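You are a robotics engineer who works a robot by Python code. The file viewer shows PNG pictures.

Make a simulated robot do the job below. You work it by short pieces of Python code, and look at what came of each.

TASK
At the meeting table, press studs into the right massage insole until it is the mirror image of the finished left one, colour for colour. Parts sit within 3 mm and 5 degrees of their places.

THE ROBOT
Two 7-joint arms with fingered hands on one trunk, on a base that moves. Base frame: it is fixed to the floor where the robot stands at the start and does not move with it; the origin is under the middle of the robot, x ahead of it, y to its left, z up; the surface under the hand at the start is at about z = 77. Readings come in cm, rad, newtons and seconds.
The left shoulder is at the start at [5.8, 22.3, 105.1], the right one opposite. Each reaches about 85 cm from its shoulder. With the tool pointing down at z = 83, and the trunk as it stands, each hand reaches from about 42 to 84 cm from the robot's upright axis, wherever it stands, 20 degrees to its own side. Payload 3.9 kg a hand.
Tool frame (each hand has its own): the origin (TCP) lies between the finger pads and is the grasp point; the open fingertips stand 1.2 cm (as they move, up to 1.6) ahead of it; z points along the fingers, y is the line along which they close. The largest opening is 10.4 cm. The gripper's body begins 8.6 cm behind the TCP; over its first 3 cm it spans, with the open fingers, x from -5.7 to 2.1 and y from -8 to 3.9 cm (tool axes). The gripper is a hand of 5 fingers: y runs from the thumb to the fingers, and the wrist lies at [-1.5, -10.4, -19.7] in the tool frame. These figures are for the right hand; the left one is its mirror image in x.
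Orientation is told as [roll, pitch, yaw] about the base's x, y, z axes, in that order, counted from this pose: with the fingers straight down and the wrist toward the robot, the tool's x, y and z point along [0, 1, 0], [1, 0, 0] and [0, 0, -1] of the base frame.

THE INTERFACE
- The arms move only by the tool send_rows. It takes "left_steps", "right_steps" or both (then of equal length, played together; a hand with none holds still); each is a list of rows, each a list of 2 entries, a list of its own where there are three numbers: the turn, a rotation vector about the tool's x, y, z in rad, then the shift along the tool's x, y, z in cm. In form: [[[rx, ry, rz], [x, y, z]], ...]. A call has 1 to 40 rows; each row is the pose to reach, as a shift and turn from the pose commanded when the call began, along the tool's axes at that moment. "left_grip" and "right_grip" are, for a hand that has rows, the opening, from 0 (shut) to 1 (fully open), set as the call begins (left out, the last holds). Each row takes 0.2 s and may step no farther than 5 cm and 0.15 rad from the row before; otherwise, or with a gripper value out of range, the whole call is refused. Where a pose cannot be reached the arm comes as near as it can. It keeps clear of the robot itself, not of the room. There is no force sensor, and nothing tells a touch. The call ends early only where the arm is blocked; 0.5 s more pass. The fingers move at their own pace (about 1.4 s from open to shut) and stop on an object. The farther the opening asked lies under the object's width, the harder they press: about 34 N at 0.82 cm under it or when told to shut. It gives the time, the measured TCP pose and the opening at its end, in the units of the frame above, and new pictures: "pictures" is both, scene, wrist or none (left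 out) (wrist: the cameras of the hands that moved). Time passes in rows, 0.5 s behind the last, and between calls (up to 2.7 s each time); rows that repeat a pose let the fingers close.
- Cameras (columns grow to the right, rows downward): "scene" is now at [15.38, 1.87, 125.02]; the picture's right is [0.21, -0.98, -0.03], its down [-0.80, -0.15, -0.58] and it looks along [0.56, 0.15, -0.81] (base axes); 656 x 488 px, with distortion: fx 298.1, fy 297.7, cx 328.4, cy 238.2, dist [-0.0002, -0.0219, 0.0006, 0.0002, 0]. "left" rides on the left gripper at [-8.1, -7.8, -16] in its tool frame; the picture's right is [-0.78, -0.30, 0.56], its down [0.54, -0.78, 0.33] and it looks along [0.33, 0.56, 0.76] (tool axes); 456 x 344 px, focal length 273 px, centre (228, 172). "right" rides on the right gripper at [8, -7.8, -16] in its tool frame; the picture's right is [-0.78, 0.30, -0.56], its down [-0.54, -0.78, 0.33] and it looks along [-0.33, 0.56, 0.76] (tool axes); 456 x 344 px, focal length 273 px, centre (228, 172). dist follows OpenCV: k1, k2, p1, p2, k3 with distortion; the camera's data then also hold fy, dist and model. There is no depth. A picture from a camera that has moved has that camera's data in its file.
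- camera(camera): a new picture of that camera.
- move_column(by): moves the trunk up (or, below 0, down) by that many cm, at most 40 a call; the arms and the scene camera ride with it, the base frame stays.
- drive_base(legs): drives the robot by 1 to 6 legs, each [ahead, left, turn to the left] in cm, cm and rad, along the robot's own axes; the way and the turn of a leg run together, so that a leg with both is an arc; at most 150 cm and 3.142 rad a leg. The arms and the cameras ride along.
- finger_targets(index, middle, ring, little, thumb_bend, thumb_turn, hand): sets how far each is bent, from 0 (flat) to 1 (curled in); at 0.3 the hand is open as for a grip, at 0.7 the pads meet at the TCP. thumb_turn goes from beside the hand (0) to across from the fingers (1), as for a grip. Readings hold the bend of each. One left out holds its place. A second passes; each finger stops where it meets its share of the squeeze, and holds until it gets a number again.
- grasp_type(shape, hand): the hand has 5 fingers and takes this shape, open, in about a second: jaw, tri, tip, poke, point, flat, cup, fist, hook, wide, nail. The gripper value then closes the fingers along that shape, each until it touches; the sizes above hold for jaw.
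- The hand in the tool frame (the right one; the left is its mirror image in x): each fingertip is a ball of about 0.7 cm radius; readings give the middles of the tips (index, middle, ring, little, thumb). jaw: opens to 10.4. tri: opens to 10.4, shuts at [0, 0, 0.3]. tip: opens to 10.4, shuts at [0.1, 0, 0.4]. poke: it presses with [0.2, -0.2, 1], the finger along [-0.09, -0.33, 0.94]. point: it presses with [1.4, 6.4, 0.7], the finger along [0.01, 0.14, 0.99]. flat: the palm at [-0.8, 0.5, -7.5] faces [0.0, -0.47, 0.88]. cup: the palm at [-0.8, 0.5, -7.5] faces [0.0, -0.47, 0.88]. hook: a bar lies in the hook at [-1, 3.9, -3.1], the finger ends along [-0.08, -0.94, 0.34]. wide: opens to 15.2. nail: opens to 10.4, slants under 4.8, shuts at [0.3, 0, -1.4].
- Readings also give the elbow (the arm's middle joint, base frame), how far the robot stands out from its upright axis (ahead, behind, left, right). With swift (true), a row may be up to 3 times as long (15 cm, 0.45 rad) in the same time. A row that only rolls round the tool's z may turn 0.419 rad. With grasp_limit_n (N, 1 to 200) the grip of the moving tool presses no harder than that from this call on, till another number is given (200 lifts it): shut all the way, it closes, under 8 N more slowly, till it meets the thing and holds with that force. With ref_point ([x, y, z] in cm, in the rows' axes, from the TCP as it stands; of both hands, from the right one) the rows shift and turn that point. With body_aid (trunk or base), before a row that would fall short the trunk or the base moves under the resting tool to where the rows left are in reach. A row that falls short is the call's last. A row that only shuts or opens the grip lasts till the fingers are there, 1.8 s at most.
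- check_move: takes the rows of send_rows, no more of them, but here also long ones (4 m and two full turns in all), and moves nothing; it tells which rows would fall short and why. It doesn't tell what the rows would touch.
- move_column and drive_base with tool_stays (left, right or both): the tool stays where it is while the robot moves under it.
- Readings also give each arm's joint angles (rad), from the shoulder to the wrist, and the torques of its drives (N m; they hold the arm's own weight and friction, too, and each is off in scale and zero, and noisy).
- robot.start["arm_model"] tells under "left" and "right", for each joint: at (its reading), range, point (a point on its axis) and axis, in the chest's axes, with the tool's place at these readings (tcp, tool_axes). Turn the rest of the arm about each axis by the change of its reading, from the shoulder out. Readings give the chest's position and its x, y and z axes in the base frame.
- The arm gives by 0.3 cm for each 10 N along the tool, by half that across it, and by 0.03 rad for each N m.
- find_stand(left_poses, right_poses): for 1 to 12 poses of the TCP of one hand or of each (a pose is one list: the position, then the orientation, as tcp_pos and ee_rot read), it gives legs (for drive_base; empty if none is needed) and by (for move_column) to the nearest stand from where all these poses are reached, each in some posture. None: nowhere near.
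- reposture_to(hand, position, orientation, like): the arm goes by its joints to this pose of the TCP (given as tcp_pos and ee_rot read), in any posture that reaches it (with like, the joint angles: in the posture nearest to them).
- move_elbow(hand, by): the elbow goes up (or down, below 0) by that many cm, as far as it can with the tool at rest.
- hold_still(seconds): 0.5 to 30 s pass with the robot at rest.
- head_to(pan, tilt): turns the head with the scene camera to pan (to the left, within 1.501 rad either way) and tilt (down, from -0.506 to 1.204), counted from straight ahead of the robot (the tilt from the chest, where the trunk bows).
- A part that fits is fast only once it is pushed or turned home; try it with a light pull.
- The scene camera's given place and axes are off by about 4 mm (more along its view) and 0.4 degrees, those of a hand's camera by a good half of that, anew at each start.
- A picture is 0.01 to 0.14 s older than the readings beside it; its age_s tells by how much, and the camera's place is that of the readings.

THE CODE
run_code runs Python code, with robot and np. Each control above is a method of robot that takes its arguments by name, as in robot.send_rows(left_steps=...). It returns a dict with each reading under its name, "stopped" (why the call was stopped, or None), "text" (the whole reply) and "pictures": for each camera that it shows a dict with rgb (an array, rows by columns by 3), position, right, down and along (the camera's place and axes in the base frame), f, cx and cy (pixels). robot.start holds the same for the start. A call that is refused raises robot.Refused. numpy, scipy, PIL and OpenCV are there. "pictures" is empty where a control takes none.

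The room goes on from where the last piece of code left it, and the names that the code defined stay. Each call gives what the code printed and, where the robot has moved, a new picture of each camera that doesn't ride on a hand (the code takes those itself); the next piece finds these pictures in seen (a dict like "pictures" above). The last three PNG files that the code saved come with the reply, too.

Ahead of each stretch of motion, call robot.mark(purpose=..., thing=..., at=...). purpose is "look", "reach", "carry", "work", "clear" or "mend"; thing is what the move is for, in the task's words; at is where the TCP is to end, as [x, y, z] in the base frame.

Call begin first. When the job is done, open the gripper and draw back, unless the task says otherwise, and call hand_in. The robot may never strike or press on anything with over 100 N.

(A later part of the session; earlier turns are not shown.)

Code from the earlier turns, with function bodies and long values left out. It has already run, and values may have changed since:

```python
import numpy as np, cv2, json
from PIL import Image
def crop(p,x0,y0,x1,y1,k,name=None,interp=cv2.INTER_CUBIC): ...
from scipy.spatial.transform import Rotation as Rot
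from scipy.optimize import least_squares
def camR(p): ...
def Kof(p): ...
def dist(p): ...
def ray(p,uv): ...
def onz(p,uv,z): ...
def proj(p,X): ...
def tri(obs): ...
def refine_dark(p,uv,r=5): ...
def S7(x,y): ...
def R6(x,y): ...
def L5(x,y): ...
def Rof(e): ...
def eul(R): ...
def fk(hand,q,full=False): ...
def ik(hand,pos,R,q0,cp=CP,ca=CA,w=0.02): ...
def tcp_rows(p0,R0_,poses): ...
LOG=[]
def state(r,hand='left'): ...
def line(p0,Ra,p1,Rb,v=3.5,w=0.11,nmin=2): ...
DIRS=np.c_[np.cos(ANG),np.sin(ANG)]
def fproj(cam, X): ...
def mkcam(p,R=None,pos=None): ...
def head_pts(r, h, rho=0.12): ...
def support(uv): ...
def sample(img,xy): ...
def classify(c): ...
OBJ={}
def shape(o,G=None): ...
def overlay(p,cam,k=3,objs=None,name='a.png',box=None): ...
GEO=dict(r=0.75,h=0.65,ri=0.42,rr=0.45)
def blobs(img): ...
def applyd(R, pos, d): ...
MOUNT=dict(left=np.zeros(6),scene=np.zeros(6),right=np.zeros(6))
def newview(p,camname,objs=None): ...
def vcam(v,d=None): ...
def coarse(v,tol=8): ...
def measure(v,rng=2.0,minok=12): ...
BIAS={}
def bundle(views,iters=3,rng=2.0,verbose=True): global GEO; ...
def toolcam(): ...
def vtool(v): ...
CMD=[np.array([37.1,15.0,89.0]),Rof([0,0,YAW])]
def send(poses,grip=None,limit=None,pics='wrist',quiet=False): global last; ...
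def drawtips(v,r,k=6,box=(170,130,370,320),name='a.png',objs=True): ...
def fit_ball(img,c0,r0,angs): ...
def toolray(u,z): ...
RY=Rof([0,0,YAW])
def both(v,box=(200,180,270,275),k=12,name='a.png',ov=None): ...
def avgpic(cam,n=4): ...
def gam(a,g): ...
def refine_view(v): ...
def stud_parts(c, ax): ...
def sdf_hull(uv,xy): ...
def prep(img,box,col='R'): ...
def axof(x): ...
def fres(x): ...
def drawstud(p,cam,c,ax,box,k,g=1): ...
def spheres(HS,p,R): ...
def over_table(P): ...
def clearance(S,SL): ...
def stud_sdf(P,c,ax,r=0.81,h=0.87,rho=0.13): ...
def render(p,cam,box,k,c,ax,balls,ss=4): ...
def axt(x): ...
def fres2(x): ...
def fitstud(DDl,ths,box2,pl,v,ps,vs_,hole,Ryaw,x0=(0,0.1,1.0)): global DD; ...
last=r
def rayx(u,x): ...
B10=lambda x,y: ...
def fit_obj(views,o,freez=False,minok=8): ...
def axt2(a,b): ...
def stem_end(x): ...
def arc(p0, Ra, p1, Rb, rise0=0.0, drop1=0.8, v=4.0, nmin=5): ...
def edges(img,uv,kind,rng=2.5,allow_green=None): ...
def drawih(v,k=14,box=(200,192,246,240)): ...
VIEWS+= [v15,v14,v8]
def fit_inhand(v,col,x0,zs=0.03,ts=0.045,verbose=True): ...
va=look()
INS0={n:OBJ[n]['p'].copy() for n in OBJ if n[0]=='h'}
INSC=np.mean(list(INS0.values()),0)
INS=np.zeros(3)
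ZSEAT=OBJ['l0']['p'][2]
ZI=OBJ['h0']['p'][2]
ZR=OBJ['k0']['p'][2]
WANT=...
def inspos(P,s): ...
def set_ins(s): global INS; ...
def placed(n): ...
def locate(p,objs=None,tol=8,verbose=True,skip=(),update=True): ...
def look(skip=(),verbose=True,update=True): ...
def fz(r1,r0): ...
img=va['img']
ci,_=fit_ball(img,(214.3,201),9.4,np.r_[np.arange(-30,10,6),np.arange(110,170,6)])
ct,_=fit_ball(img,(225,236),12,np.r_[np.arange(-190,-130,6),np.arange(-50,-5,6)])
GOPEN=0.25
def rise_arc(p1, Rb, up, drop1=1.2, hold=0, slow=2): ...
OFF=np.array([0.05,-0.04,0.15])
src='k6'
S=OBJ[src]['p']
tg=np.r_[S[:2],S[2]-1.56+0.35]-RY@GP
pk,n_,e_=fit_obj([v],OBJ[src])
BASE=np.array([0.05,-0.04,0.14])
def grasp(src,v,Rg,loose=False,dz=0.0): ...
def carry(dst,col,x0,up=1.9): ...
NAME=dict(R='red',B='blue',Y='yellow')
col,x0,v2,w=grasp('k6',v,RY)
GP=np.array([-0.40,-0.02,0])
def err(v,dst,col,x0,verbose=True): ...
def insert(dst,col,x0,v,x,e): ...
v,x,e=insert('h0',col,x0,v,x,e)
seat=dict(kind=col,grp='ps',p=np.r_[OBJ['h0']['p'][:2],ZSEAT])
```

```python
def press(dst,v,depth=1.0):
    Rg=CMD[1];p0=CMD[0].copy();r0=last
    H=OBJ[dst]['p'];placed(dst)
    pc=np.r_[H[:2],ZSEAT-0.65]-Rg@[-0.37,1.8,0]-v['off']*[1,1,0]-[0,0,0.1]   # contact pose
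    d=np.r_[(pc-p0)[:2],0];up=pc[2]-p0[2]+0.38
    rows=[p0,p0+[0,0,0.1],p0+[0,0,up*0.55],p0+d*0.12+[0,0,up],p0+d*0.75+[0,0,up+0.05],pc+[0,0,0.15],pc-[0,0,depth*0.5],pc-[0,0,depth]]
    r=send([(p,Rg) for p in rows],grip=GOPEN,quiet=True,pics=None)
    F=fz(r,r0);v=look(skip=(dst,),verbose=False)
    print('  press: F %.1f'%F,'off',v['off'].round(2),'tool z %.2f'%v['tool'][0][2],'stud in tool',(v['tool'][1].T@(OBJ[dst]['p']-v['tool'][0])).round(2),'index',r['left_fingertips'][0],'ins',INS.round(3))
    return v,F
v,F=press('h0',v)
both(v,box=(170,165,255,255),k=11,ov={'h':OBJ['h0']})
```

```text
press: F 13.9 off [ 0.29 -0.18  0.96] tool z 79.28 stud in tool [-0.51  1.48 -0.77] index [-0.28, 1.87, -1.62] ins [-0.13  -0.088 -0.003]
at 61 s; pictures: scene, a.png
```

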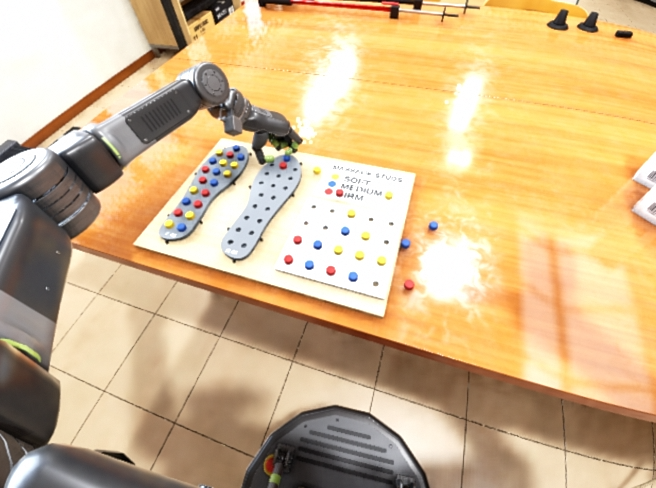

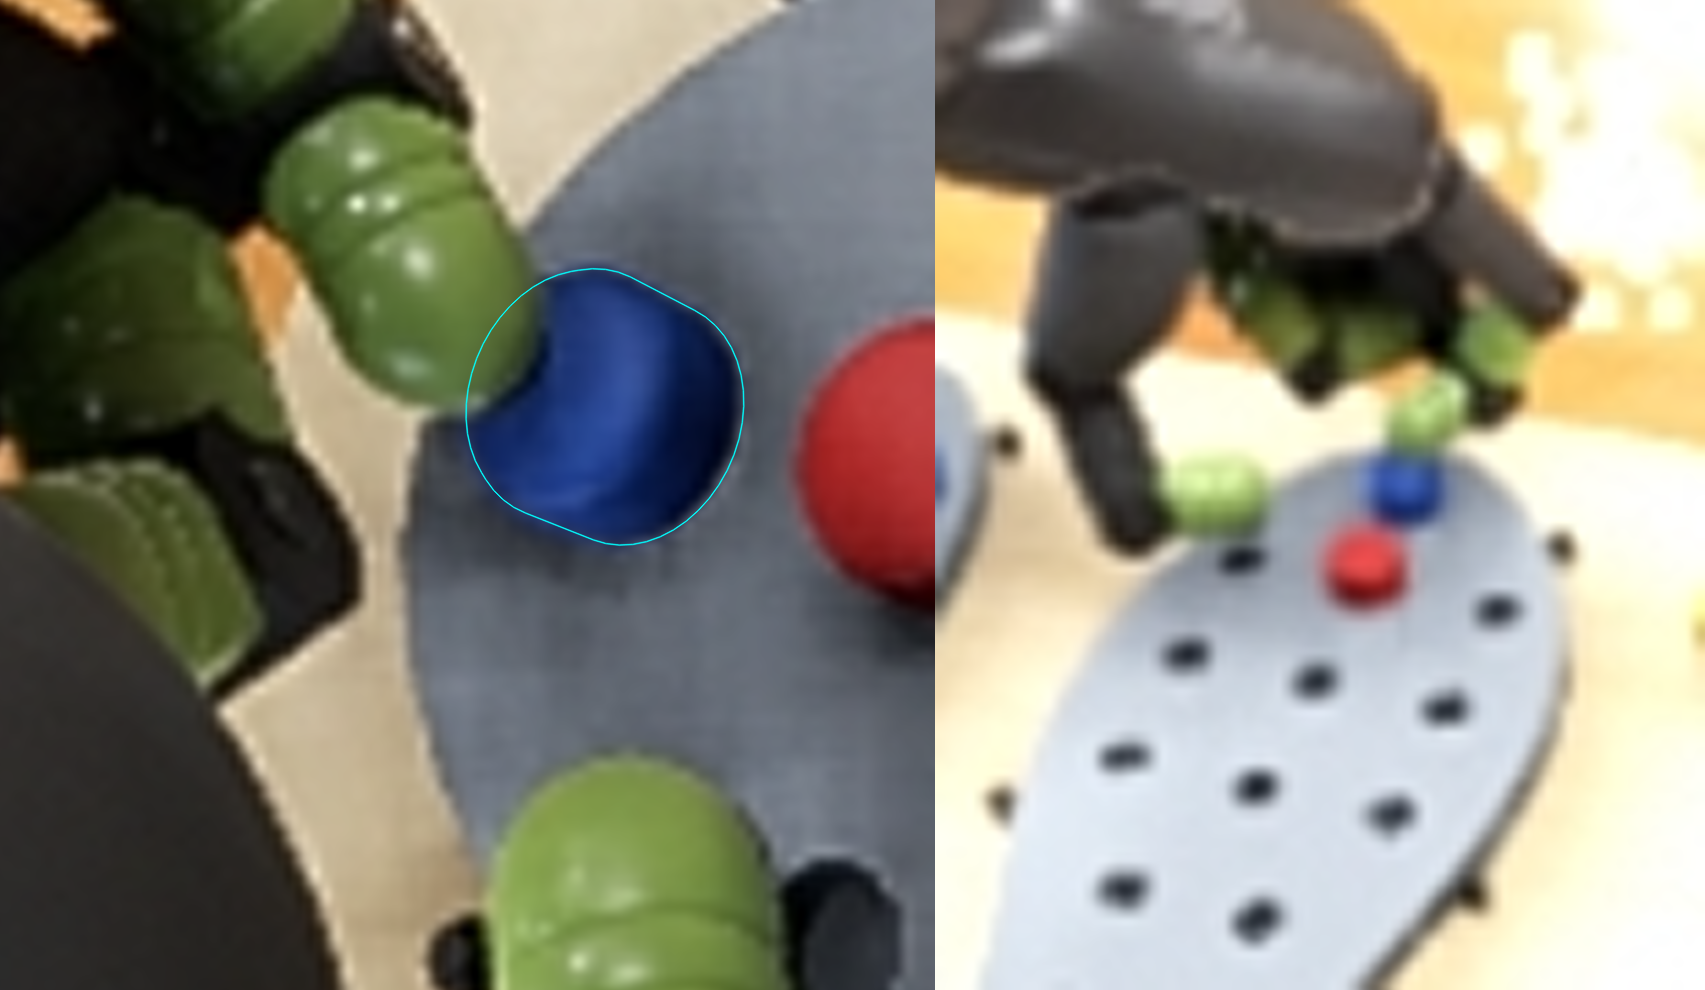

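```python
def reach(src,Rg=RY,up=1.9):
    o=OBJ[src];S=o['p'];loose=src[0]!='k'
    tg=np.r_[S[:2],S[2]-1.56]-Rg@GP
    robot.mark(purpose='reach',thing=NAME[o['kind']]+(' loose stud' if loose else ' stud in the rack'),at=tg.round(1).tolist())
    hov=1.25 if loose else 0.35
    drop=max(1.0,80.3-(tg[2]+hov))
    poses=rise_arc(tg+[0,0,hov]-BASE,Rg,up,drop1=drop,slow=3 if drop>1.3 else 2)
    r=send(poses,quiet=True,pics=None);assert not r['stopped']
    v=look(skip=(src,) if loose else ());pk,n_,e_=fit_obj([v],o)
    print('  over',src,'moved',None if pk is None else (pk-S).round(2),n_,'stud in tool',None if pk is None else (v['tool'][1].T@(pk-v['tool'][0])).round(2))
    return v
def report(v,names):
    for n in names:
        if n in OBJ:
            pk,n_,e_=fit_obj([v],OBJ[n])
            if pk is not None: print('   ',n,(pk-OBJ[n]['p'])[:2].round(2),n_,round(e_,2),end=';')
    print()
v=reach('Y1')
report(v,['h0','h2'])
overlay(v['p'],vcam(v),3,name='a.png');
```

```text
vis n 8/3 rms 0.24 tool [52.49 16.15 79.38] off [ 0.09 -0.14  0.12] vis-read [ 0.07 -0.01 -0.06] ins [-0.137 -0.105 -0.004]
  over Y1 moved [-0.01 -0.03  0.  ] 29 stud in tool [-0.39 -0.1  -0.33]
    h0 [0.03 0.01] 18 0.32;
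at 63 s; pictures: scene, a.png
```

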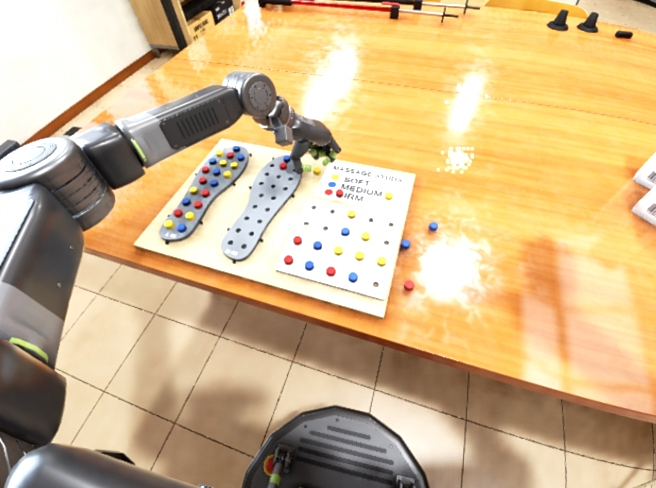

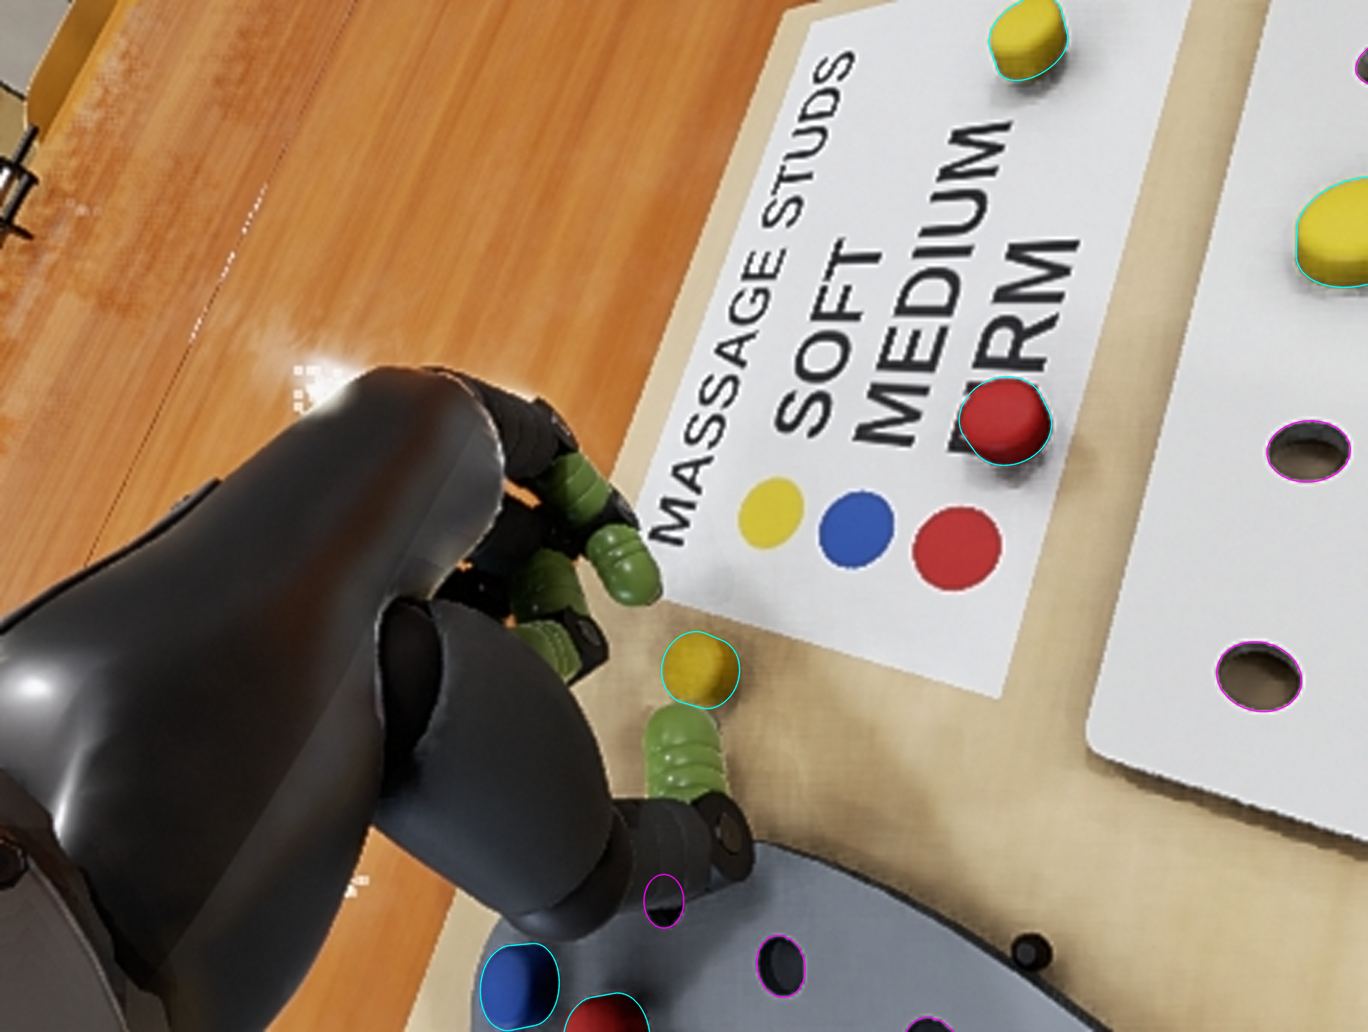

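```python
col,x0,v2,w=grasp('Y1',v,RY,loose=True,dz=-0.08)
Image.fromarray(drawih(v2,19)).save('a.png')
```

```text
down: off [ 0.09 -0.14  0.12] -> [ 0.13 -0.08  0.11] stud in tool [-0.45 -0.06 -1.66]
  shut: w 1.12 off [ 0.11 -0.07  0.04] centre by map [-0.45 -0.04 -1.27]
  stud not seen 2
Traceback (most recent call last):
  File "code48", line 2, in <module>
    col,x0,v2,w=grasp('Y1',v,RY,loose=True,dz=-0.08)
                ~~~~~^^^^^^^^^^^^^^^^^^^^^^^^^^^^^^^
  File "code44", line 25, in grasp
    return col,np.r_[x[:2],c[2]+(0 if loose else 0.03),0,0],v2,r['left_gripper_width']
                     ~^^^^
TypeError: 'NoneType' object is not subscriptable
at 65 s; pictures: scene
```

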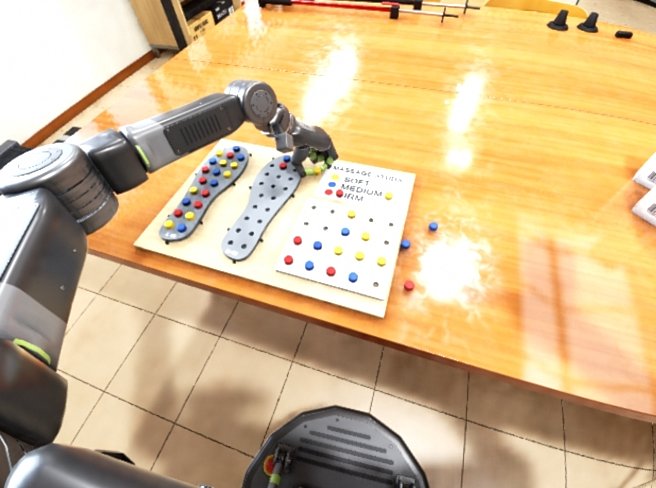

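```python
v2=look()
both(v2,box=(185,175,255,255),k=13)
im=v2['p']['rgb'];print(im[217,206:246:2].tolist());print(im[200:236:2,222].tolist())
```

```text
vis n 7/3 rms 0.22 tool [52.5  16.23 77.99] off [ 0.11 -0.07  0.04] vis-read [ 0.13 -0.13  0.07] ins [-0.137 -0.116 -0.005]
[[109, 89, 61], [108, 86, 42], [155, 128, 34], [169, 141, 30], [168, 140, 27], [174, 147, 31], [172, 145, 30], [170, 145, 31], [173, 148, 35], [176, 151, 41], [168, 140, 35], [140, 110, 15], [110, 82, 0], [108, 82, 7], [96, 71, 3], [94, 73, 25], [96, 77, 51], [110, 89, 62], [124, 99, 69], [128, 103, 70]]
[[66, 78, 35], [61, 65, 17], [154, 134, 43], [169, 140, 28], [173, 145, 33], [173, 145, 33], [171, 145, 33], [173, 147, 34], [174, 149, 35], [174, 149, 36], [169, 144, 37], [152, 130, 31], [103, 101, 26], [107, 126, 56], [107, 130, 58], [111, 134, 63], [119, 142, 74], [121, 143, 81]]
at 65 s; pictures: a.png
```

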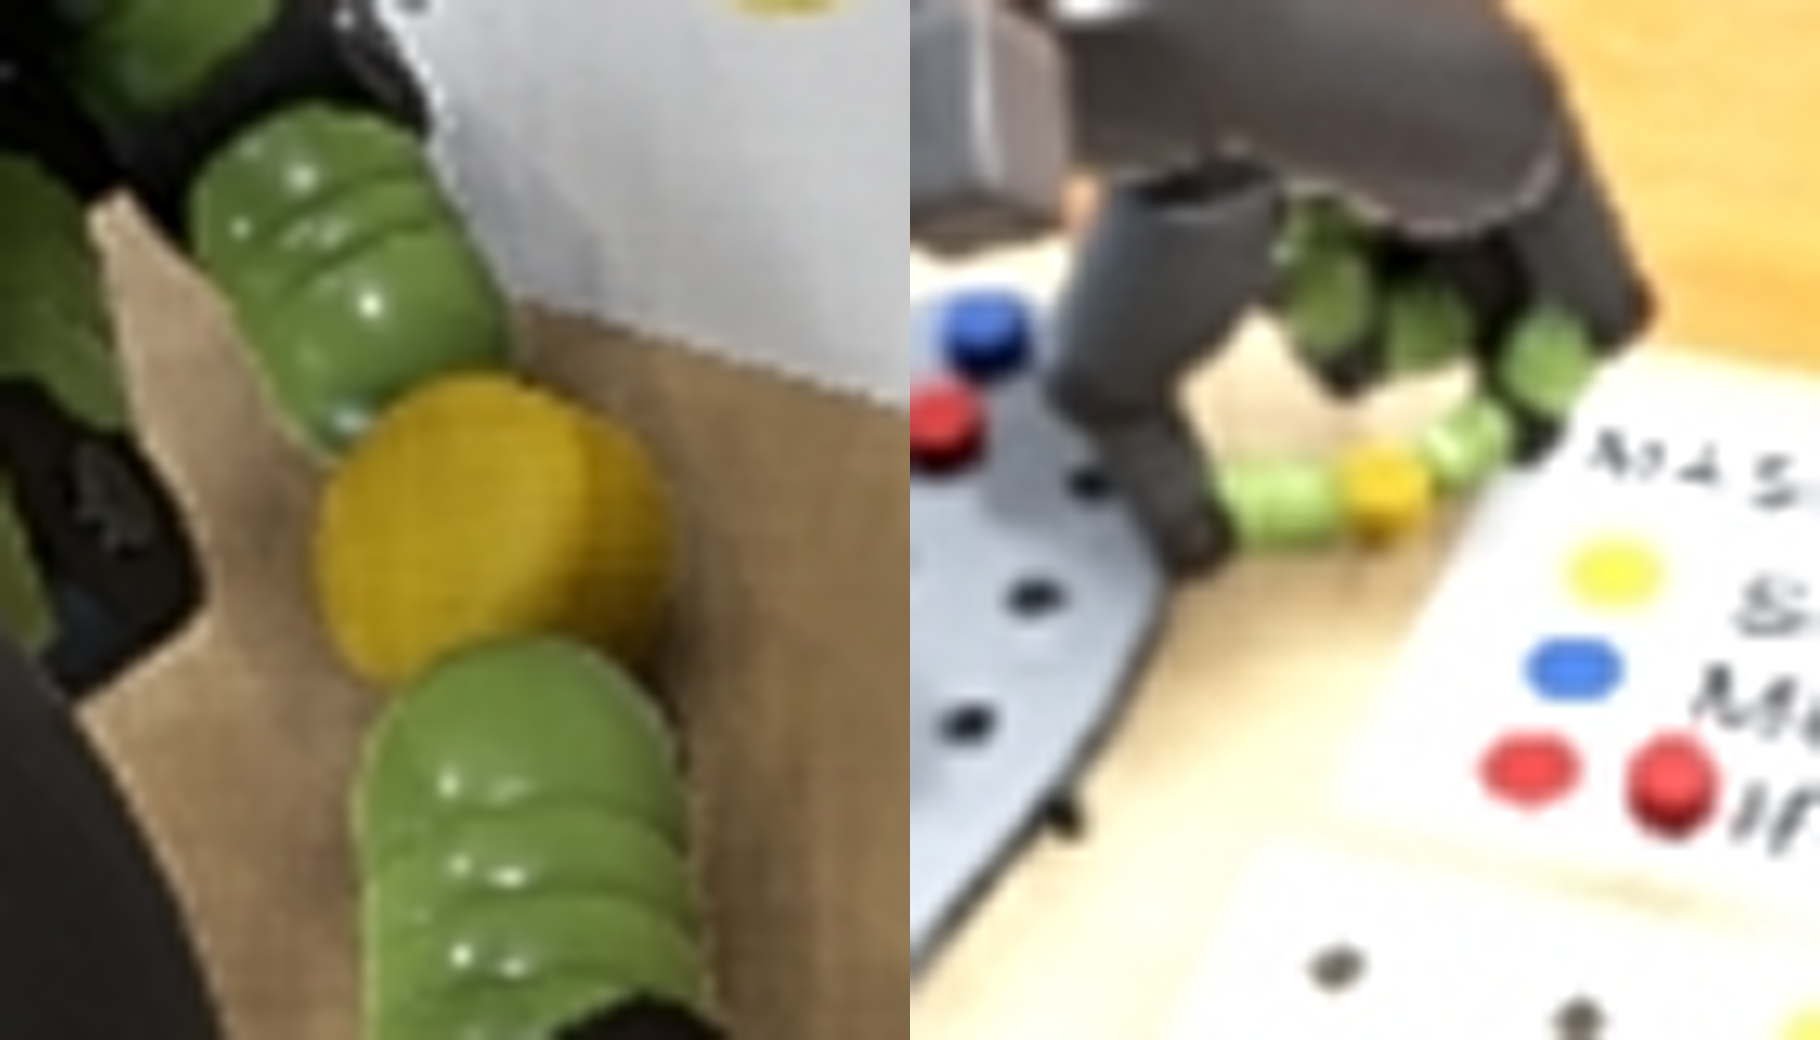

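```python
def classify(c):
    r,g,b=c[...,0]+4,c[...,1]+4,c[...,2]+4
    return dict(B=(b>1.45*r)&(b>1.15*g),R=(r>1.9*g)&(r>1.9*b)&(g<1.35*b+6),Y=(g>2.1*b)&(g>0.70*r)&(r>0.97*g),K=(np.maximum(np.maximum(r,g),b)<135))
x=fit_inhand(v2,'Y',np.r_[-0.45,-0.04,-1.27,0,0])
for k in range(3):
    w_=look(verbose=False);print(w_['p']['rgb'][217,[204,214,222,232,242]].tolist());fit_inhand(w_,'Y',np.r_[-0.45,-0.04,-1.27,0,0])
Image.fromarray(drawih(v2,19)).save('a.png')
```

```text
in hand [-0.48 -0.03 -1.27] tilt [1.5 0.6] stem end [-0.47 -0.05 -0.32] n 20 rms 0.17 b 0.23
[[125, 102, 71], [191, 160, 33], [198, 169, 42], [124, 94, 9], [142, 116, 81]]
  in hand [-0.48 -0.02 -1.27] tilt [2.3 0.6] stem end [-0.47 -0.06 -0.32] n 22 rms 0.17 b 0.22
[[118, 96, 67], [183, 153, 32], [190, 163, 41], [116, 88, 6], [135, 109, 76]]
  in hand [-0.48 -0.03 -1.27] tilt [1.8 0.9] stem end [-0.46 -0.06 -0.32] n 22 rms 0.18 b 0.20
[[111, 90, 62], [171, 144, 29], [176, 151, 36], [110, 82, 6], [125, 102, 70]]
  in hand [-0.48 -0.03 -1.27] tilt [1.6 0.7] stem end [-0.47 -0.05 -0.32] n 21 rms 0.18 b 0.23
at 65 s; pictures: a.png
```

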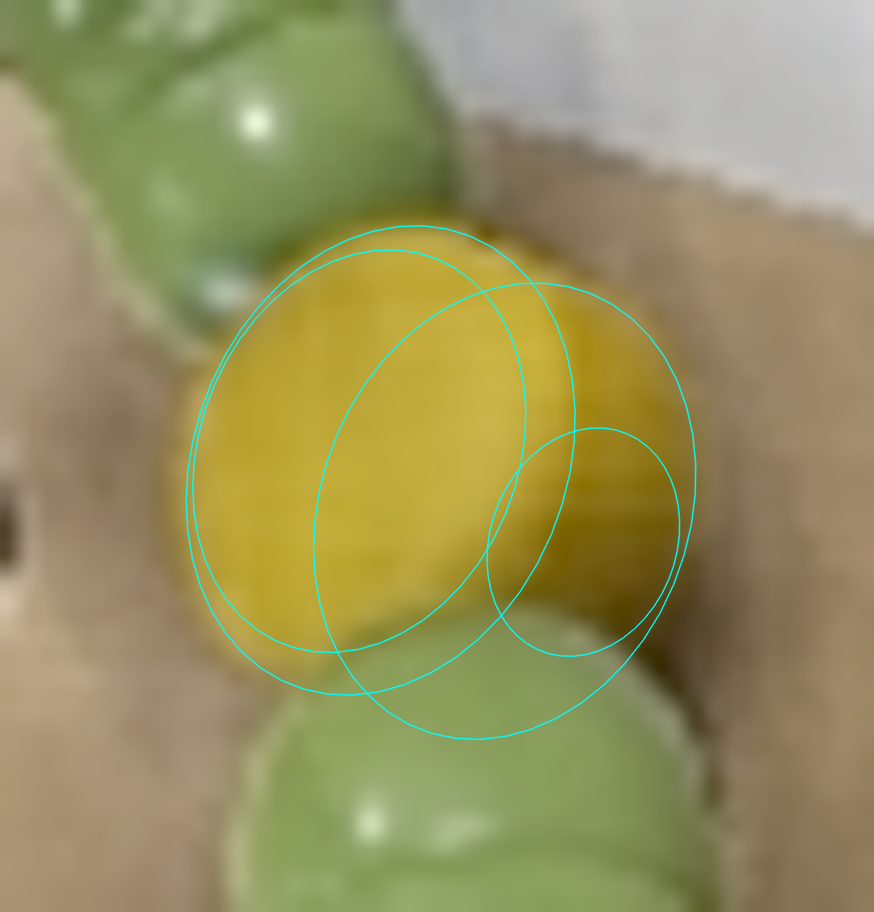

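```python
def insert(dst,col,x0,v,x,e):
    Rg=CMD[1]
    for k in range(3):
        if np.hypot(*e[:2])<=(0.12 if k==0 else 0.08): break
        r=send([(CMD[0]+np.r_[-e[:2],min(0,0.12-e[2])],Rg)],quiet=True,pics=None)
        v=look(skip=(dst,),verbose=False);x,e=err(v,dst,col,x0,False)
        print('  aligned: off',v['off'].round(2),'tilt',np.degrees(x[3:]).round(1),'err',e.round(3))
    dz=max(-e[2]-0.57,ZI-0.74-v['tool'][0][2]);want=e[2]+dz
    robot.mark(purpose='work',thing=NAME[col]+' stud, pressed into the right insole',at=(CMD[0]+[0,0,dz]).round(1).tolist())
    p0=CMD[0].copy();d=np.r_[-e[:2],0];r0=last
    r=send([(p0+d+[0,0,z],Rg) for z in (min(0,0.1-e[2]),-e[2]+want*0.4,dz)],quiet=True,pics=None)
    v=look(skip=(dst,),verbose=False);x,e=err(v,dst,col,x0,False)
    if x is None: return v,None,None,False
    F=fz(r,r0);good=e[2]<-0.3 and np.hypot(*e[:2])<0.17 and np.abs(x[3:]).max()<0.12
    print('  inserted: off',v['off'].round(2),'tilt',np.degrees(x[3:]).round(1),'err',e.round(3),'want %.2f F %.1f'%(want,F),'w',r['left_gripper_width'],good)
    return v,x,e,good
SHOTS={}
def place(dst,col,x0):
    v,x,e=carry(dst,col,x0);SHOTS[dst]=[v]
    if x is None or np.abs(x[3:]).max()>0.11 or np.hypot(*e[:2])>0.6 or not 0.95<last['left_gripper_width']<1.5: print('CHECK hover');return v,False
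    v,x,e,good=insert(dst,col,x0,v,x,e);SHOTS[dst].append(v)
    if not good: print('CHECK insert');return v,False
    depth=0.72+0.33*np.clip((OBJ[dst]['p'][0]-30)/24,0,1)
    v,F=press(dst,v,depth);SHOTS[dst].append(v)
    if F<11.5: print('CHECK press');return v,False
    return v,True
def shots(names,name='a.png'):
    rows=[]
    for n in names:
        o=dict(kind=WANT[n],grp='ps',p=None);row=[]
        for w in SHOTS[n]:
            P=inspos(INS0[n],w.get('INS',INS));o['p']=np.r_[P[:2],ZSEAT]
            row.append(overlay(w['p'],vcam(w),6,objs={'h':o},name=None,box=(180,170,265,255)))
        while len(row)<3: row.append(row[0]*0)
        rows.append(np.hstack(row))
    Image.fromarray(gam(np.vstack(rows),0.8)).save(name)
x0=np.r_[x[:2],-1.27,0,0]
v,ok=place('h3','Y',x0);shots(['h3'])
```

```text
vis n 10/7 rms 0.20 tool [51.98 21.21 79.1 ] off [ 0.02 -0.11  0.09] vis-read [ 0.12 -0.09  0.24] ins [-0.119 -0.089 -0.005]
  in hand [-0.46 -0.04 -1.27] tilt [2.9 0.5] stem end [-0.46 -0.08 -0.32] n 19 rms 0.46 b 0.18
  hover: w 1.1 stem end - hole [-0.064 -0.035  0.205]
  inserted: off [ 0.04 -0.03  0.18] tilt [2.3 1.3] err [ 0.03   0.024 -0.335] want -0.42 F 2.3 w 1.1 True
  press: F 12.5 off [ 0.37 -0.21  0.96] tool z 79.26 stud in tool [-0.52  1.44 -0.78] index [-0.24, 1.79, -1.68] ins [-0.142 -0.038 -0.002]
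at 71 s; pictures: scene, a.png
```

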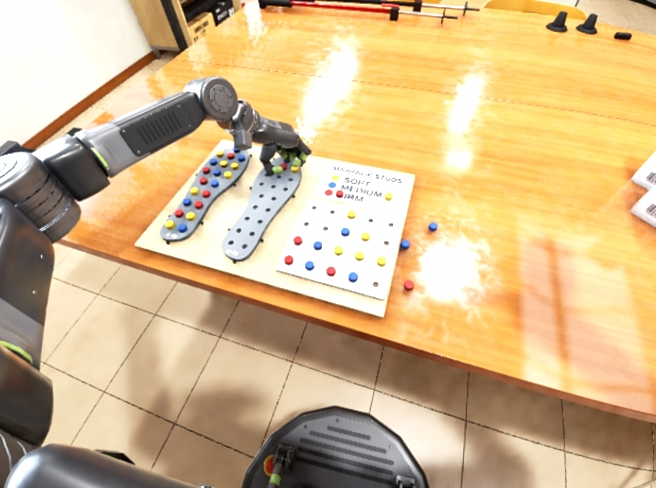

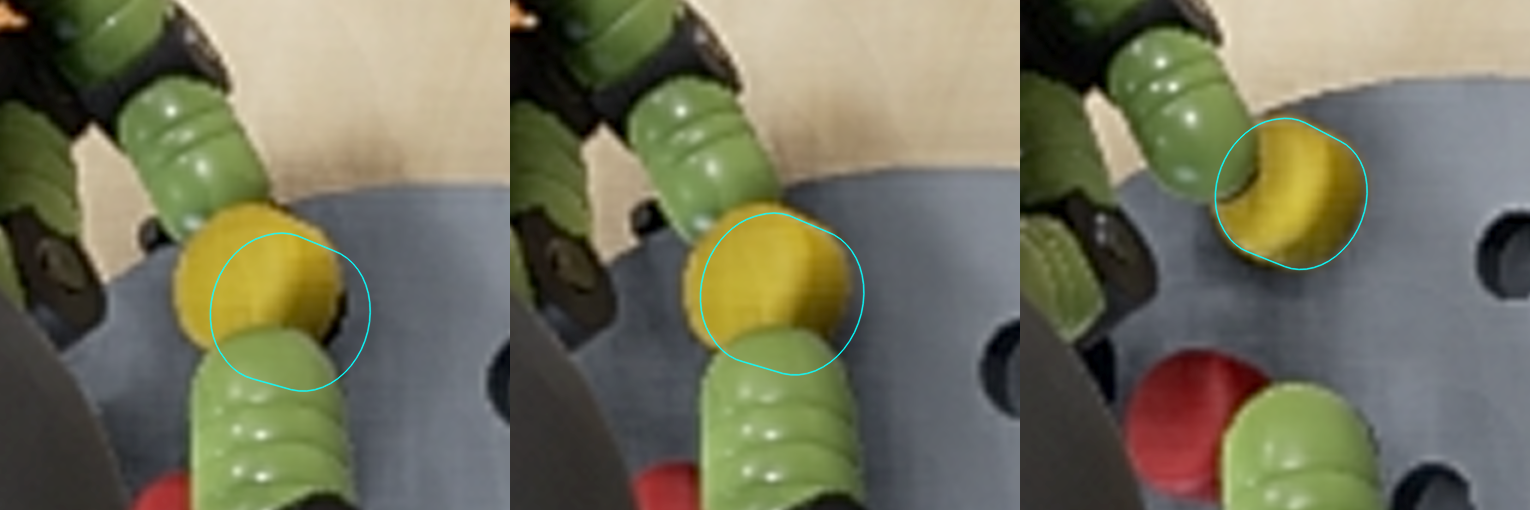

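```python
print('middle knuckle',rayx((193,215),1.0).round(2),rayx((202,219),1.0).round(2))
_press=press
def press(dst,v,depth=1.0,r0=None):
    Rg=CMD[1];p0=CMD[0].copy();r0=r0 or last
    H=OBJ[dst]['p'];placed(dst)
    pc=np.r_[H[:2],ZSEAT-0.65]-Rg@[-0.33,1.85,0]-v['off']*[1,1,0]-[0,0,0.1]
    d=np.r_[(pc-p0)[:2],0];up=pc[2]-p0[2]+0.38
    rows=[p0,p0+[0,0,0.1],p0+[0,0,up*0.55],p0+d*0.12+[0,0,up],p0+d*0.75+[0,0,up+0.05],pc+[0,0,0.15],pc-[0,0,depth*0.5],pc-[0,0,depth]]
    r=send([(p,Rg) for p in rows],grip=GOPEN,quiet=True,pics=None)
    F=fz(r,r0);v=look(skip=(dst,),verbose=False);v['INS']=INS.copy()
    pk,n_,e_=fit_obj([v],OBJ[dst])
    print('  press: F %.1f'%F,'off',v['off'].round(2),'tool z %.2f'%v['tool'][0][2],'stud in tool',(v['tool'][1].T@(OBJ[dst]['p']-v['tool'][0])).round(2),'seat err',None if pk is None else (pk-OBJ[dst]['p'])[:2].round(2),'ins',INS.round(3))
    return v,F
def place(dst,col,x0):
    v,x,e=carry(dst,col,x0);v['INS']=INS.copy();SHOTS[dst]=[v];rfree=last
    if x is None or np.abs(x[3:]).max()>0.11 or np.hypot(*e[:2])>0.6 or not 0.95<last['left_gripper_width']<1.5: print('CHECK hover');return v,False
    v,x,e,good=insert(dst,col,x0,v,x,e);v['INS']=INS.copy();SHOTS[dst].append(v)
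    if not good: print('CHECK insert');return v,False
    depth=0.75+0.33*np.clip((OBJ[dst]['p'][0]-30)/24,0,1)
    v,F=press(dst,v,depth,rfree);SHOTS[dst].append(v)
    if F<12: print('CHECK press');return v,False
    return v,True
def cycle(src,dst,Rg=RY):
    global col,x0,v2,vlast
    print('==',src,'->',dst);assert OBJ[src]['kind']==WANT[dst] and OBJ[dst]['kind']=='K'
    v=reach(src,Rg);loose=src[0]!='k'
    col,x0,v2,w=grasp(src,v,Rg,loose=loose,dz=-0.02 if loose else 0)
    if np.abs(v2['ih'][3:]).max()>0.11 or abs(v2['ih'][0]+0.43)>0.22: print('CHECK grasp');vlast=v2;return False
    vlast,ok=place(dst,col,x0);return ok
done=[]
for s_,d_ in (('k7','h1'),('k2','h5')):
    ok=cycle(s_,d_);done.append(d_)
    if not ok: break
shots([d for d in done if d in SHOTS])
```

```text
middle knuckle [ 1.    0.68 -2.35] [ 1.    0.58 -1.43]
== k7 -> h1
  vis n 17/0 rms 0.17 tool [36.51  6.92 78.8 ] off [ 0.05 -0.06  0.15] vis-read [-0.03  0.05  0.09] ins [-0.142 -0.038 -0.002]
  over k7 moved [0.01 0.   0.  ] 30 stud in tool [-0.38 -0.04 -1.2 ]
  down: off [ 0.05 -0.06  0.15] -> [ 0.09 -0.05  0.24] stud in tool [-0.43 -0.04 -1.56]
  shut: w 1.32 off [ 0.06 -0.05  0.23] centre by map [-0.41 -0.02 -1.12]
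  in hand [-0.45 -0.07 -1.13] tilt [3.8 1. ] stem end [-0.43 -0.14 -0.17] n 24 rms 0.23 b 0.19
  vis n 12/11 rms 0.16 tool [52.67 27.09 79.29] off [ 0.09 -0.04  0.1 ] vis-read [-0.   -0.11  0.04] ins [-0.107 -0.075 -0.005]
  in hand [-0.47 -0.03 -1.09] tilt [2.1 1.9] stem end [-0.44 -0.07 -0.14] n 17 rms 0.23 b 0.10
  hover: w 1.15 stem end - hole [0.007 0.073 0.219]
  inserted: off [ 0.12 -0.07  0.75] tilt [1.6 2.1] err [0.02  0.002 0.077] want -0.57 F 10.7 w 1.16 False
CHECK insert
at 80 s; pictures: scene, a.png
```

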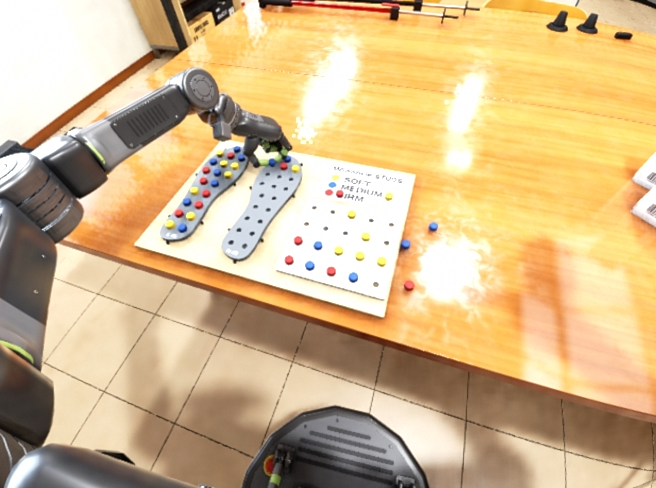

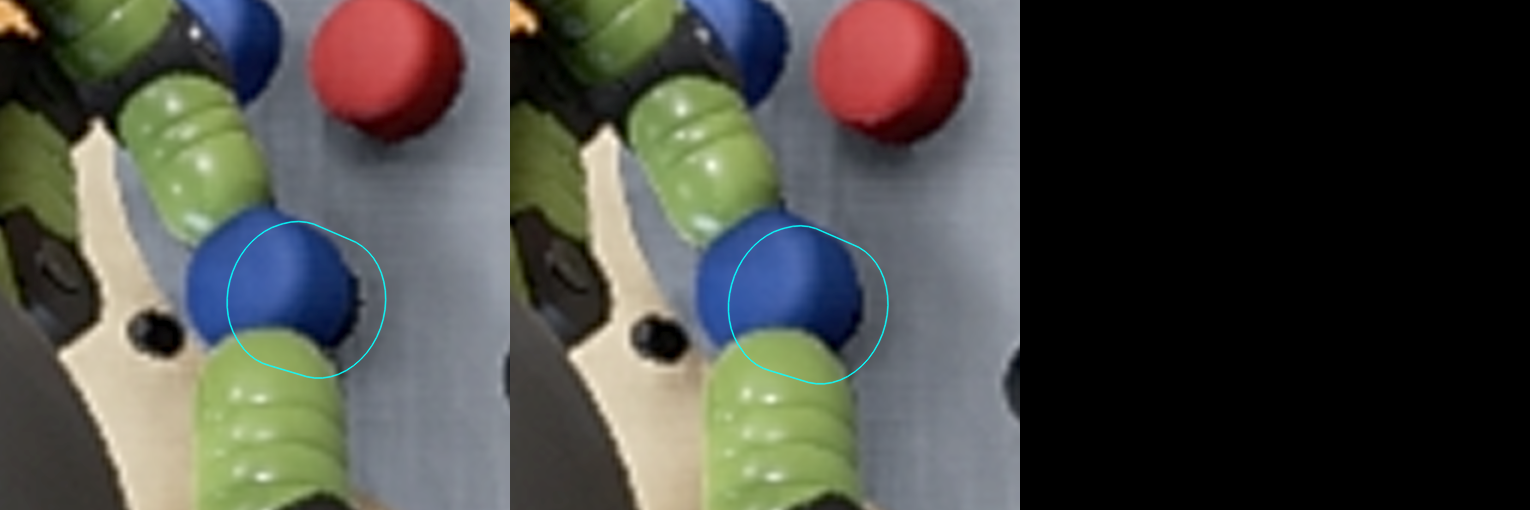

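```python
def wrench(r1,r0):
    q=np.array(r1['left_joint angles']);p0,Ra=fk('left',q);J=[]
    for i in range(7):
        p,Rb=fk('left',q+np.eye(7)[i]*1e-4);J.append(np.r_[Ra.T@(p-p0)/1e-4/100,Rot.from_matrix(Ra.T@Rb).as_rotvec()/1e-4])
    J=np.array(J);dt=np.array(r1['left_joint torques'])-r0['left_joint torques'];W=1/np.array([.4,.4,.3,.2,.08,.08,.04])
    s=np.linalg.lstsq(J[:,:5]*W[:,None],dt*W,rcond=None)[0]
    return s.round(2),'y %.1f x %.1f'%(s[3]/s[2]*100,-s[4]/s[2]*100)
for i in range(1,len(LOG)):
    if LOG[i][2]['time_s']>34 and fz(LOG[i][2],LOG[i-1][2])>5 and np.linalg.norm(LOG[i][0]-LOG[i-1][0])<3: print(LOG[i][2]['time_s'],wrench(LOG[i][2],LOG[i-1][2]),LOG[i][2]['left_fingertips'][0],LOG[i-1][2]['left_fingertips'][0])
v=look(skip=('h1',));x,e=err(v,'h1','B',x0);print(e)
pl_=avgpic('left',3);ps_=avgpic('scene',3)
u=fproj(vcam(dict(p=ps_,d=VIEWS[3]['d'])),v['tool'][0]).astype(int)
a=overlay(pl_,vcam(v),10,objs={'h':OBJ['h1']},name=None,box=(180,150,265,255))
Image.fromarray(np.hstack([gam(a,.6),crop(ps_,u[0]-20,u[1]-25,u[0]+25,u[1]+25,21)])).save('a.png')
```

```text
42.9 (array([-1.72,  1.8 , 11.52,  0.49,  0.  ]), 'y 4.3 x -0.0') [-0.48, 0.29, -1.54] [-0.4, 1.13, -1.34]
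60.6 (array([-3.14, -4.25, 12.04, -0.18,  0.1 ]), 'y -1.5 x -0.8') [-0.28, 1.87, -1.62] [-0.3, 1.35, -1.42]
71.4 (array([-0.89, -1.28, 11.85, -0.07,  0.05]), 'y -0.6 x -0.4') [-0.24, 1.79, -1.68] [-0.25, 1.25, -1.29]
80.4 (array([-2.26, -0.5 , 10.49, -0.24,  0.06]), 'y -2.3 x -0.6') [-0.37, 1.21, -1.39] [-0.42, 1.1, -1.27]
  vis n 12/11 rms 0.17 tool [52.7  26.99 79.15] off [ 0.12 -0.07  0.75] vis-read [ 0.02 -0.02  0.01] ins [-0.093 -0.079 -0.007]
  in hand [-0.46 -0.05 -1.09] tilt [2.  1.6] stem end [-0.43 -0.09 -0.14] n 20 rms 0.29 b 0.22
[0.01036116 0.00538204 0.07801329]
at 80 s; pictures: a.png
```

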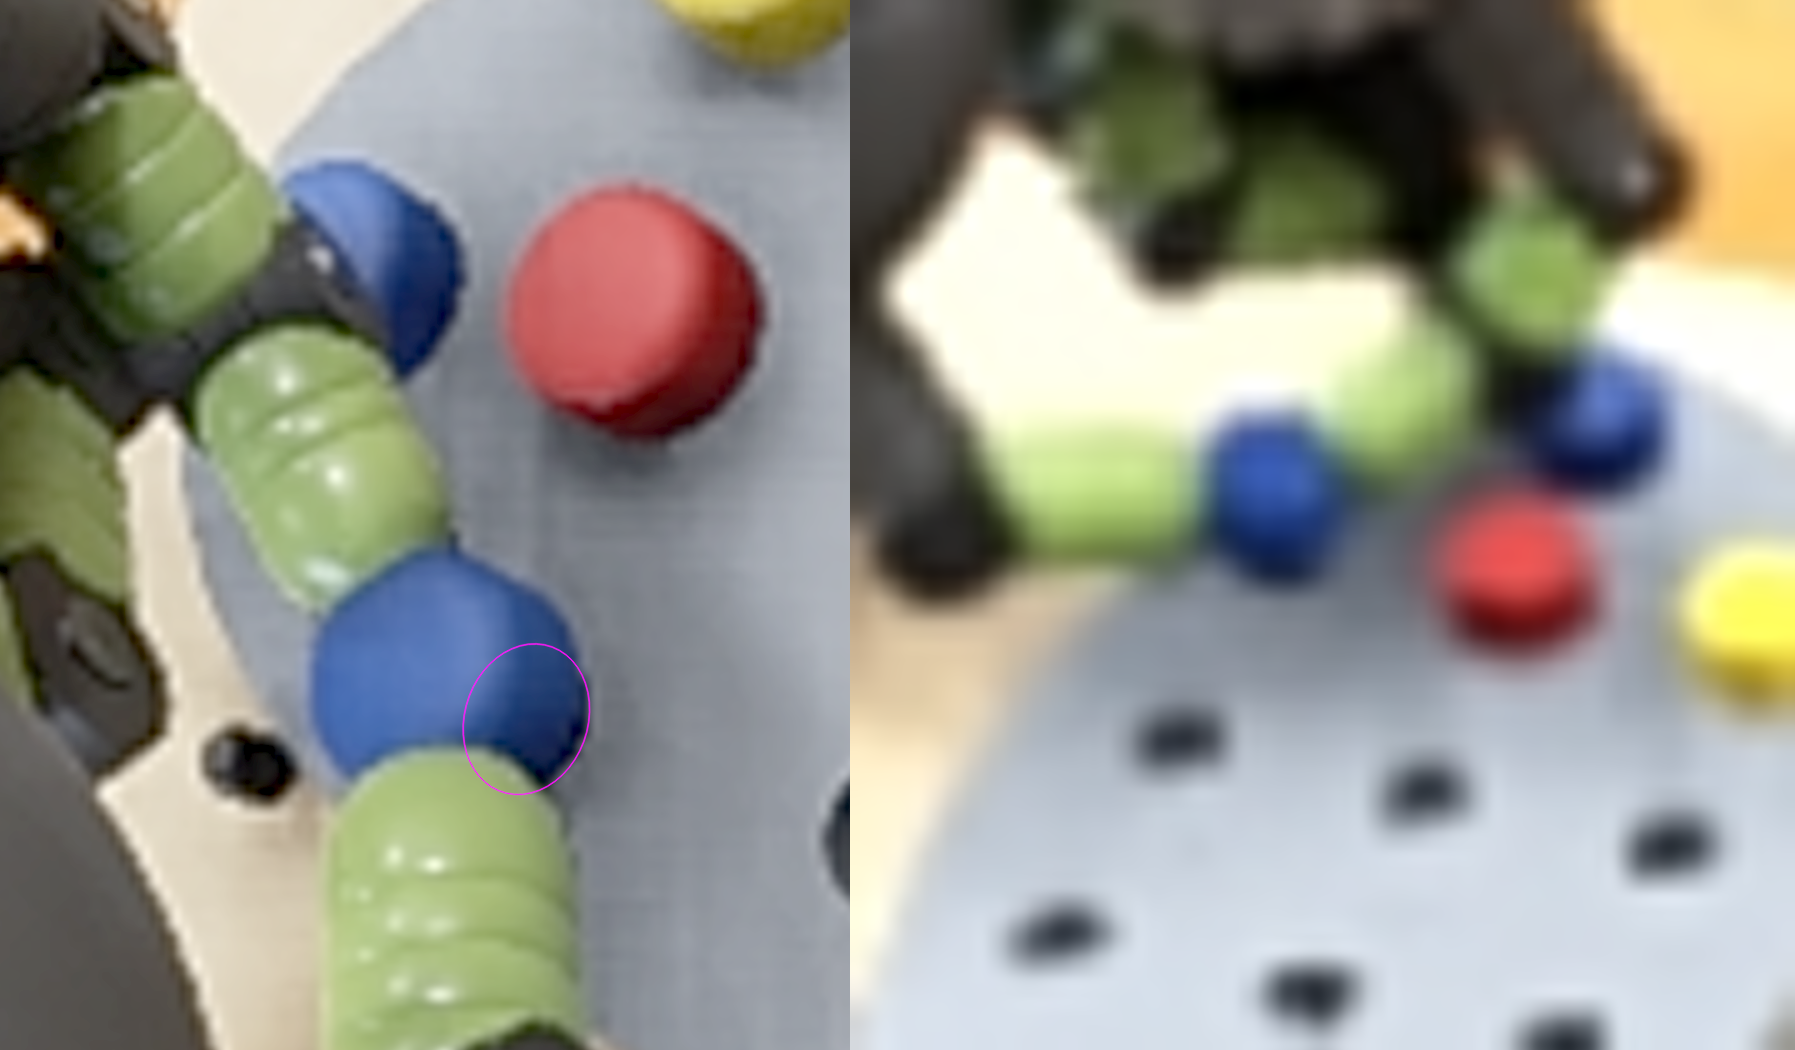

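```python
robot.mark(purpose='mend',thing='blue stud standing on the rim of its hole',at=[52.7,27.0,78.5])
pc=CMD[0]+[0,0,0.47];rfree=LOG[-2][2]
r=send([(pc+[0,0,0.2],RY),(pc+[-0.08,0,0.03],RY),(pc+[0,0.08,0],RY),(pc+[0.05,0,0],RY),(pc+[0,-0.08,0],RY),(pc+[-0.01,0,-0.02],RY)],quiet=True,pics=None)
v=look(skip=('h1',));x,e=err(v,'h1','B',x0);print(e,fz(r,rfree))
```

```text
vis n 12/11 rms 0.17 tool [52.62 27.   79.18] off [ 0.06 -0.06  0.33] vis-read [ 0.05 -0.1   0.13] ins [-0.095 -0.09  -0.01 ]
  in hand [-0.47 -0.05 -1.09] tilt [1.5 2.5] stem end [-0.43 -0.07 -0.14] n 20 rms 0.42 b 0.17
[-0.05038953  0.04797785  0.10553108] 5.198015741751243
at 82 s; pictures: scene
```

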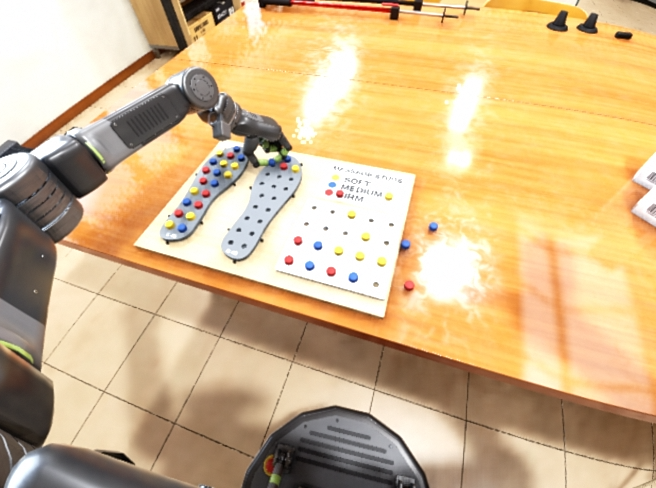

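```python
def flow(a,b,box):
    A=cv2.cvtColor(a['p']['rgb'],cv2.COLOR_RGB2GRAY).astype(np.float32);B=cv2.cvtColor(b['p']['rgb'],cv2.COLOR_RGB2GRAY).astype(np.float32)
    T=A[box[1]:box[3],box[0]:box[2]];M=np.array([[1,0,box[0]],[0,1,box[1]]],np.float32)
    cc,M=cv2.findTransformECC(T,B,M,cv2.MOTION_TRANSLATION,(3,100,1e-5),None,1)
    return (M[:,2]-box[:2]).round(2),round(cc,2)
a,b=SHOTS['h1']
for nm,box in dict(index=(206,186,219,206),DIP=(198,166,212,182),thumb=(216,229,234,254),stud=(218,210,236,224),thumbjoint=(225,255,245,275)).items():
    print(nm,flow(a,b,box),flow(a,v,box))
print('DIP pin',rayx((211.7,175.3),-1.12).round(2),'h0 in tool',(v['tool'][1].T@(OBJ['h0']['p']-v['tool'][0])).round(2))
Image.fromarray(np.hstack([gam(crop(w['p'],185,150,255,270,9),.6) for w in (a,b,v)])).save('a.png')
```

```text
index (array([-0.38,  0.45]), 0.96) (array([-0.28,  0.28]), 0.96)
DIP (array([-0.55,  0.29]), 0.98) (array([-0.39,  0.04]), 0.97)
thumb (array([0.04, 0.09]), 0.99) (array([0.04, 0.06]), 0.99)
stud (array([-0.02,  0.18]), 0.99) (array([-0.08,  0.04]), 1.0)
thumbjoint (array([0.09, 0.21]), 0.98) (array([0.04, 0.14]), 0.99)
DIP pin [-1.12  2.76 -2.01] h0 in tool [-0.4   3.79 -0.86]
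at 82 s; pictures: a.png
```

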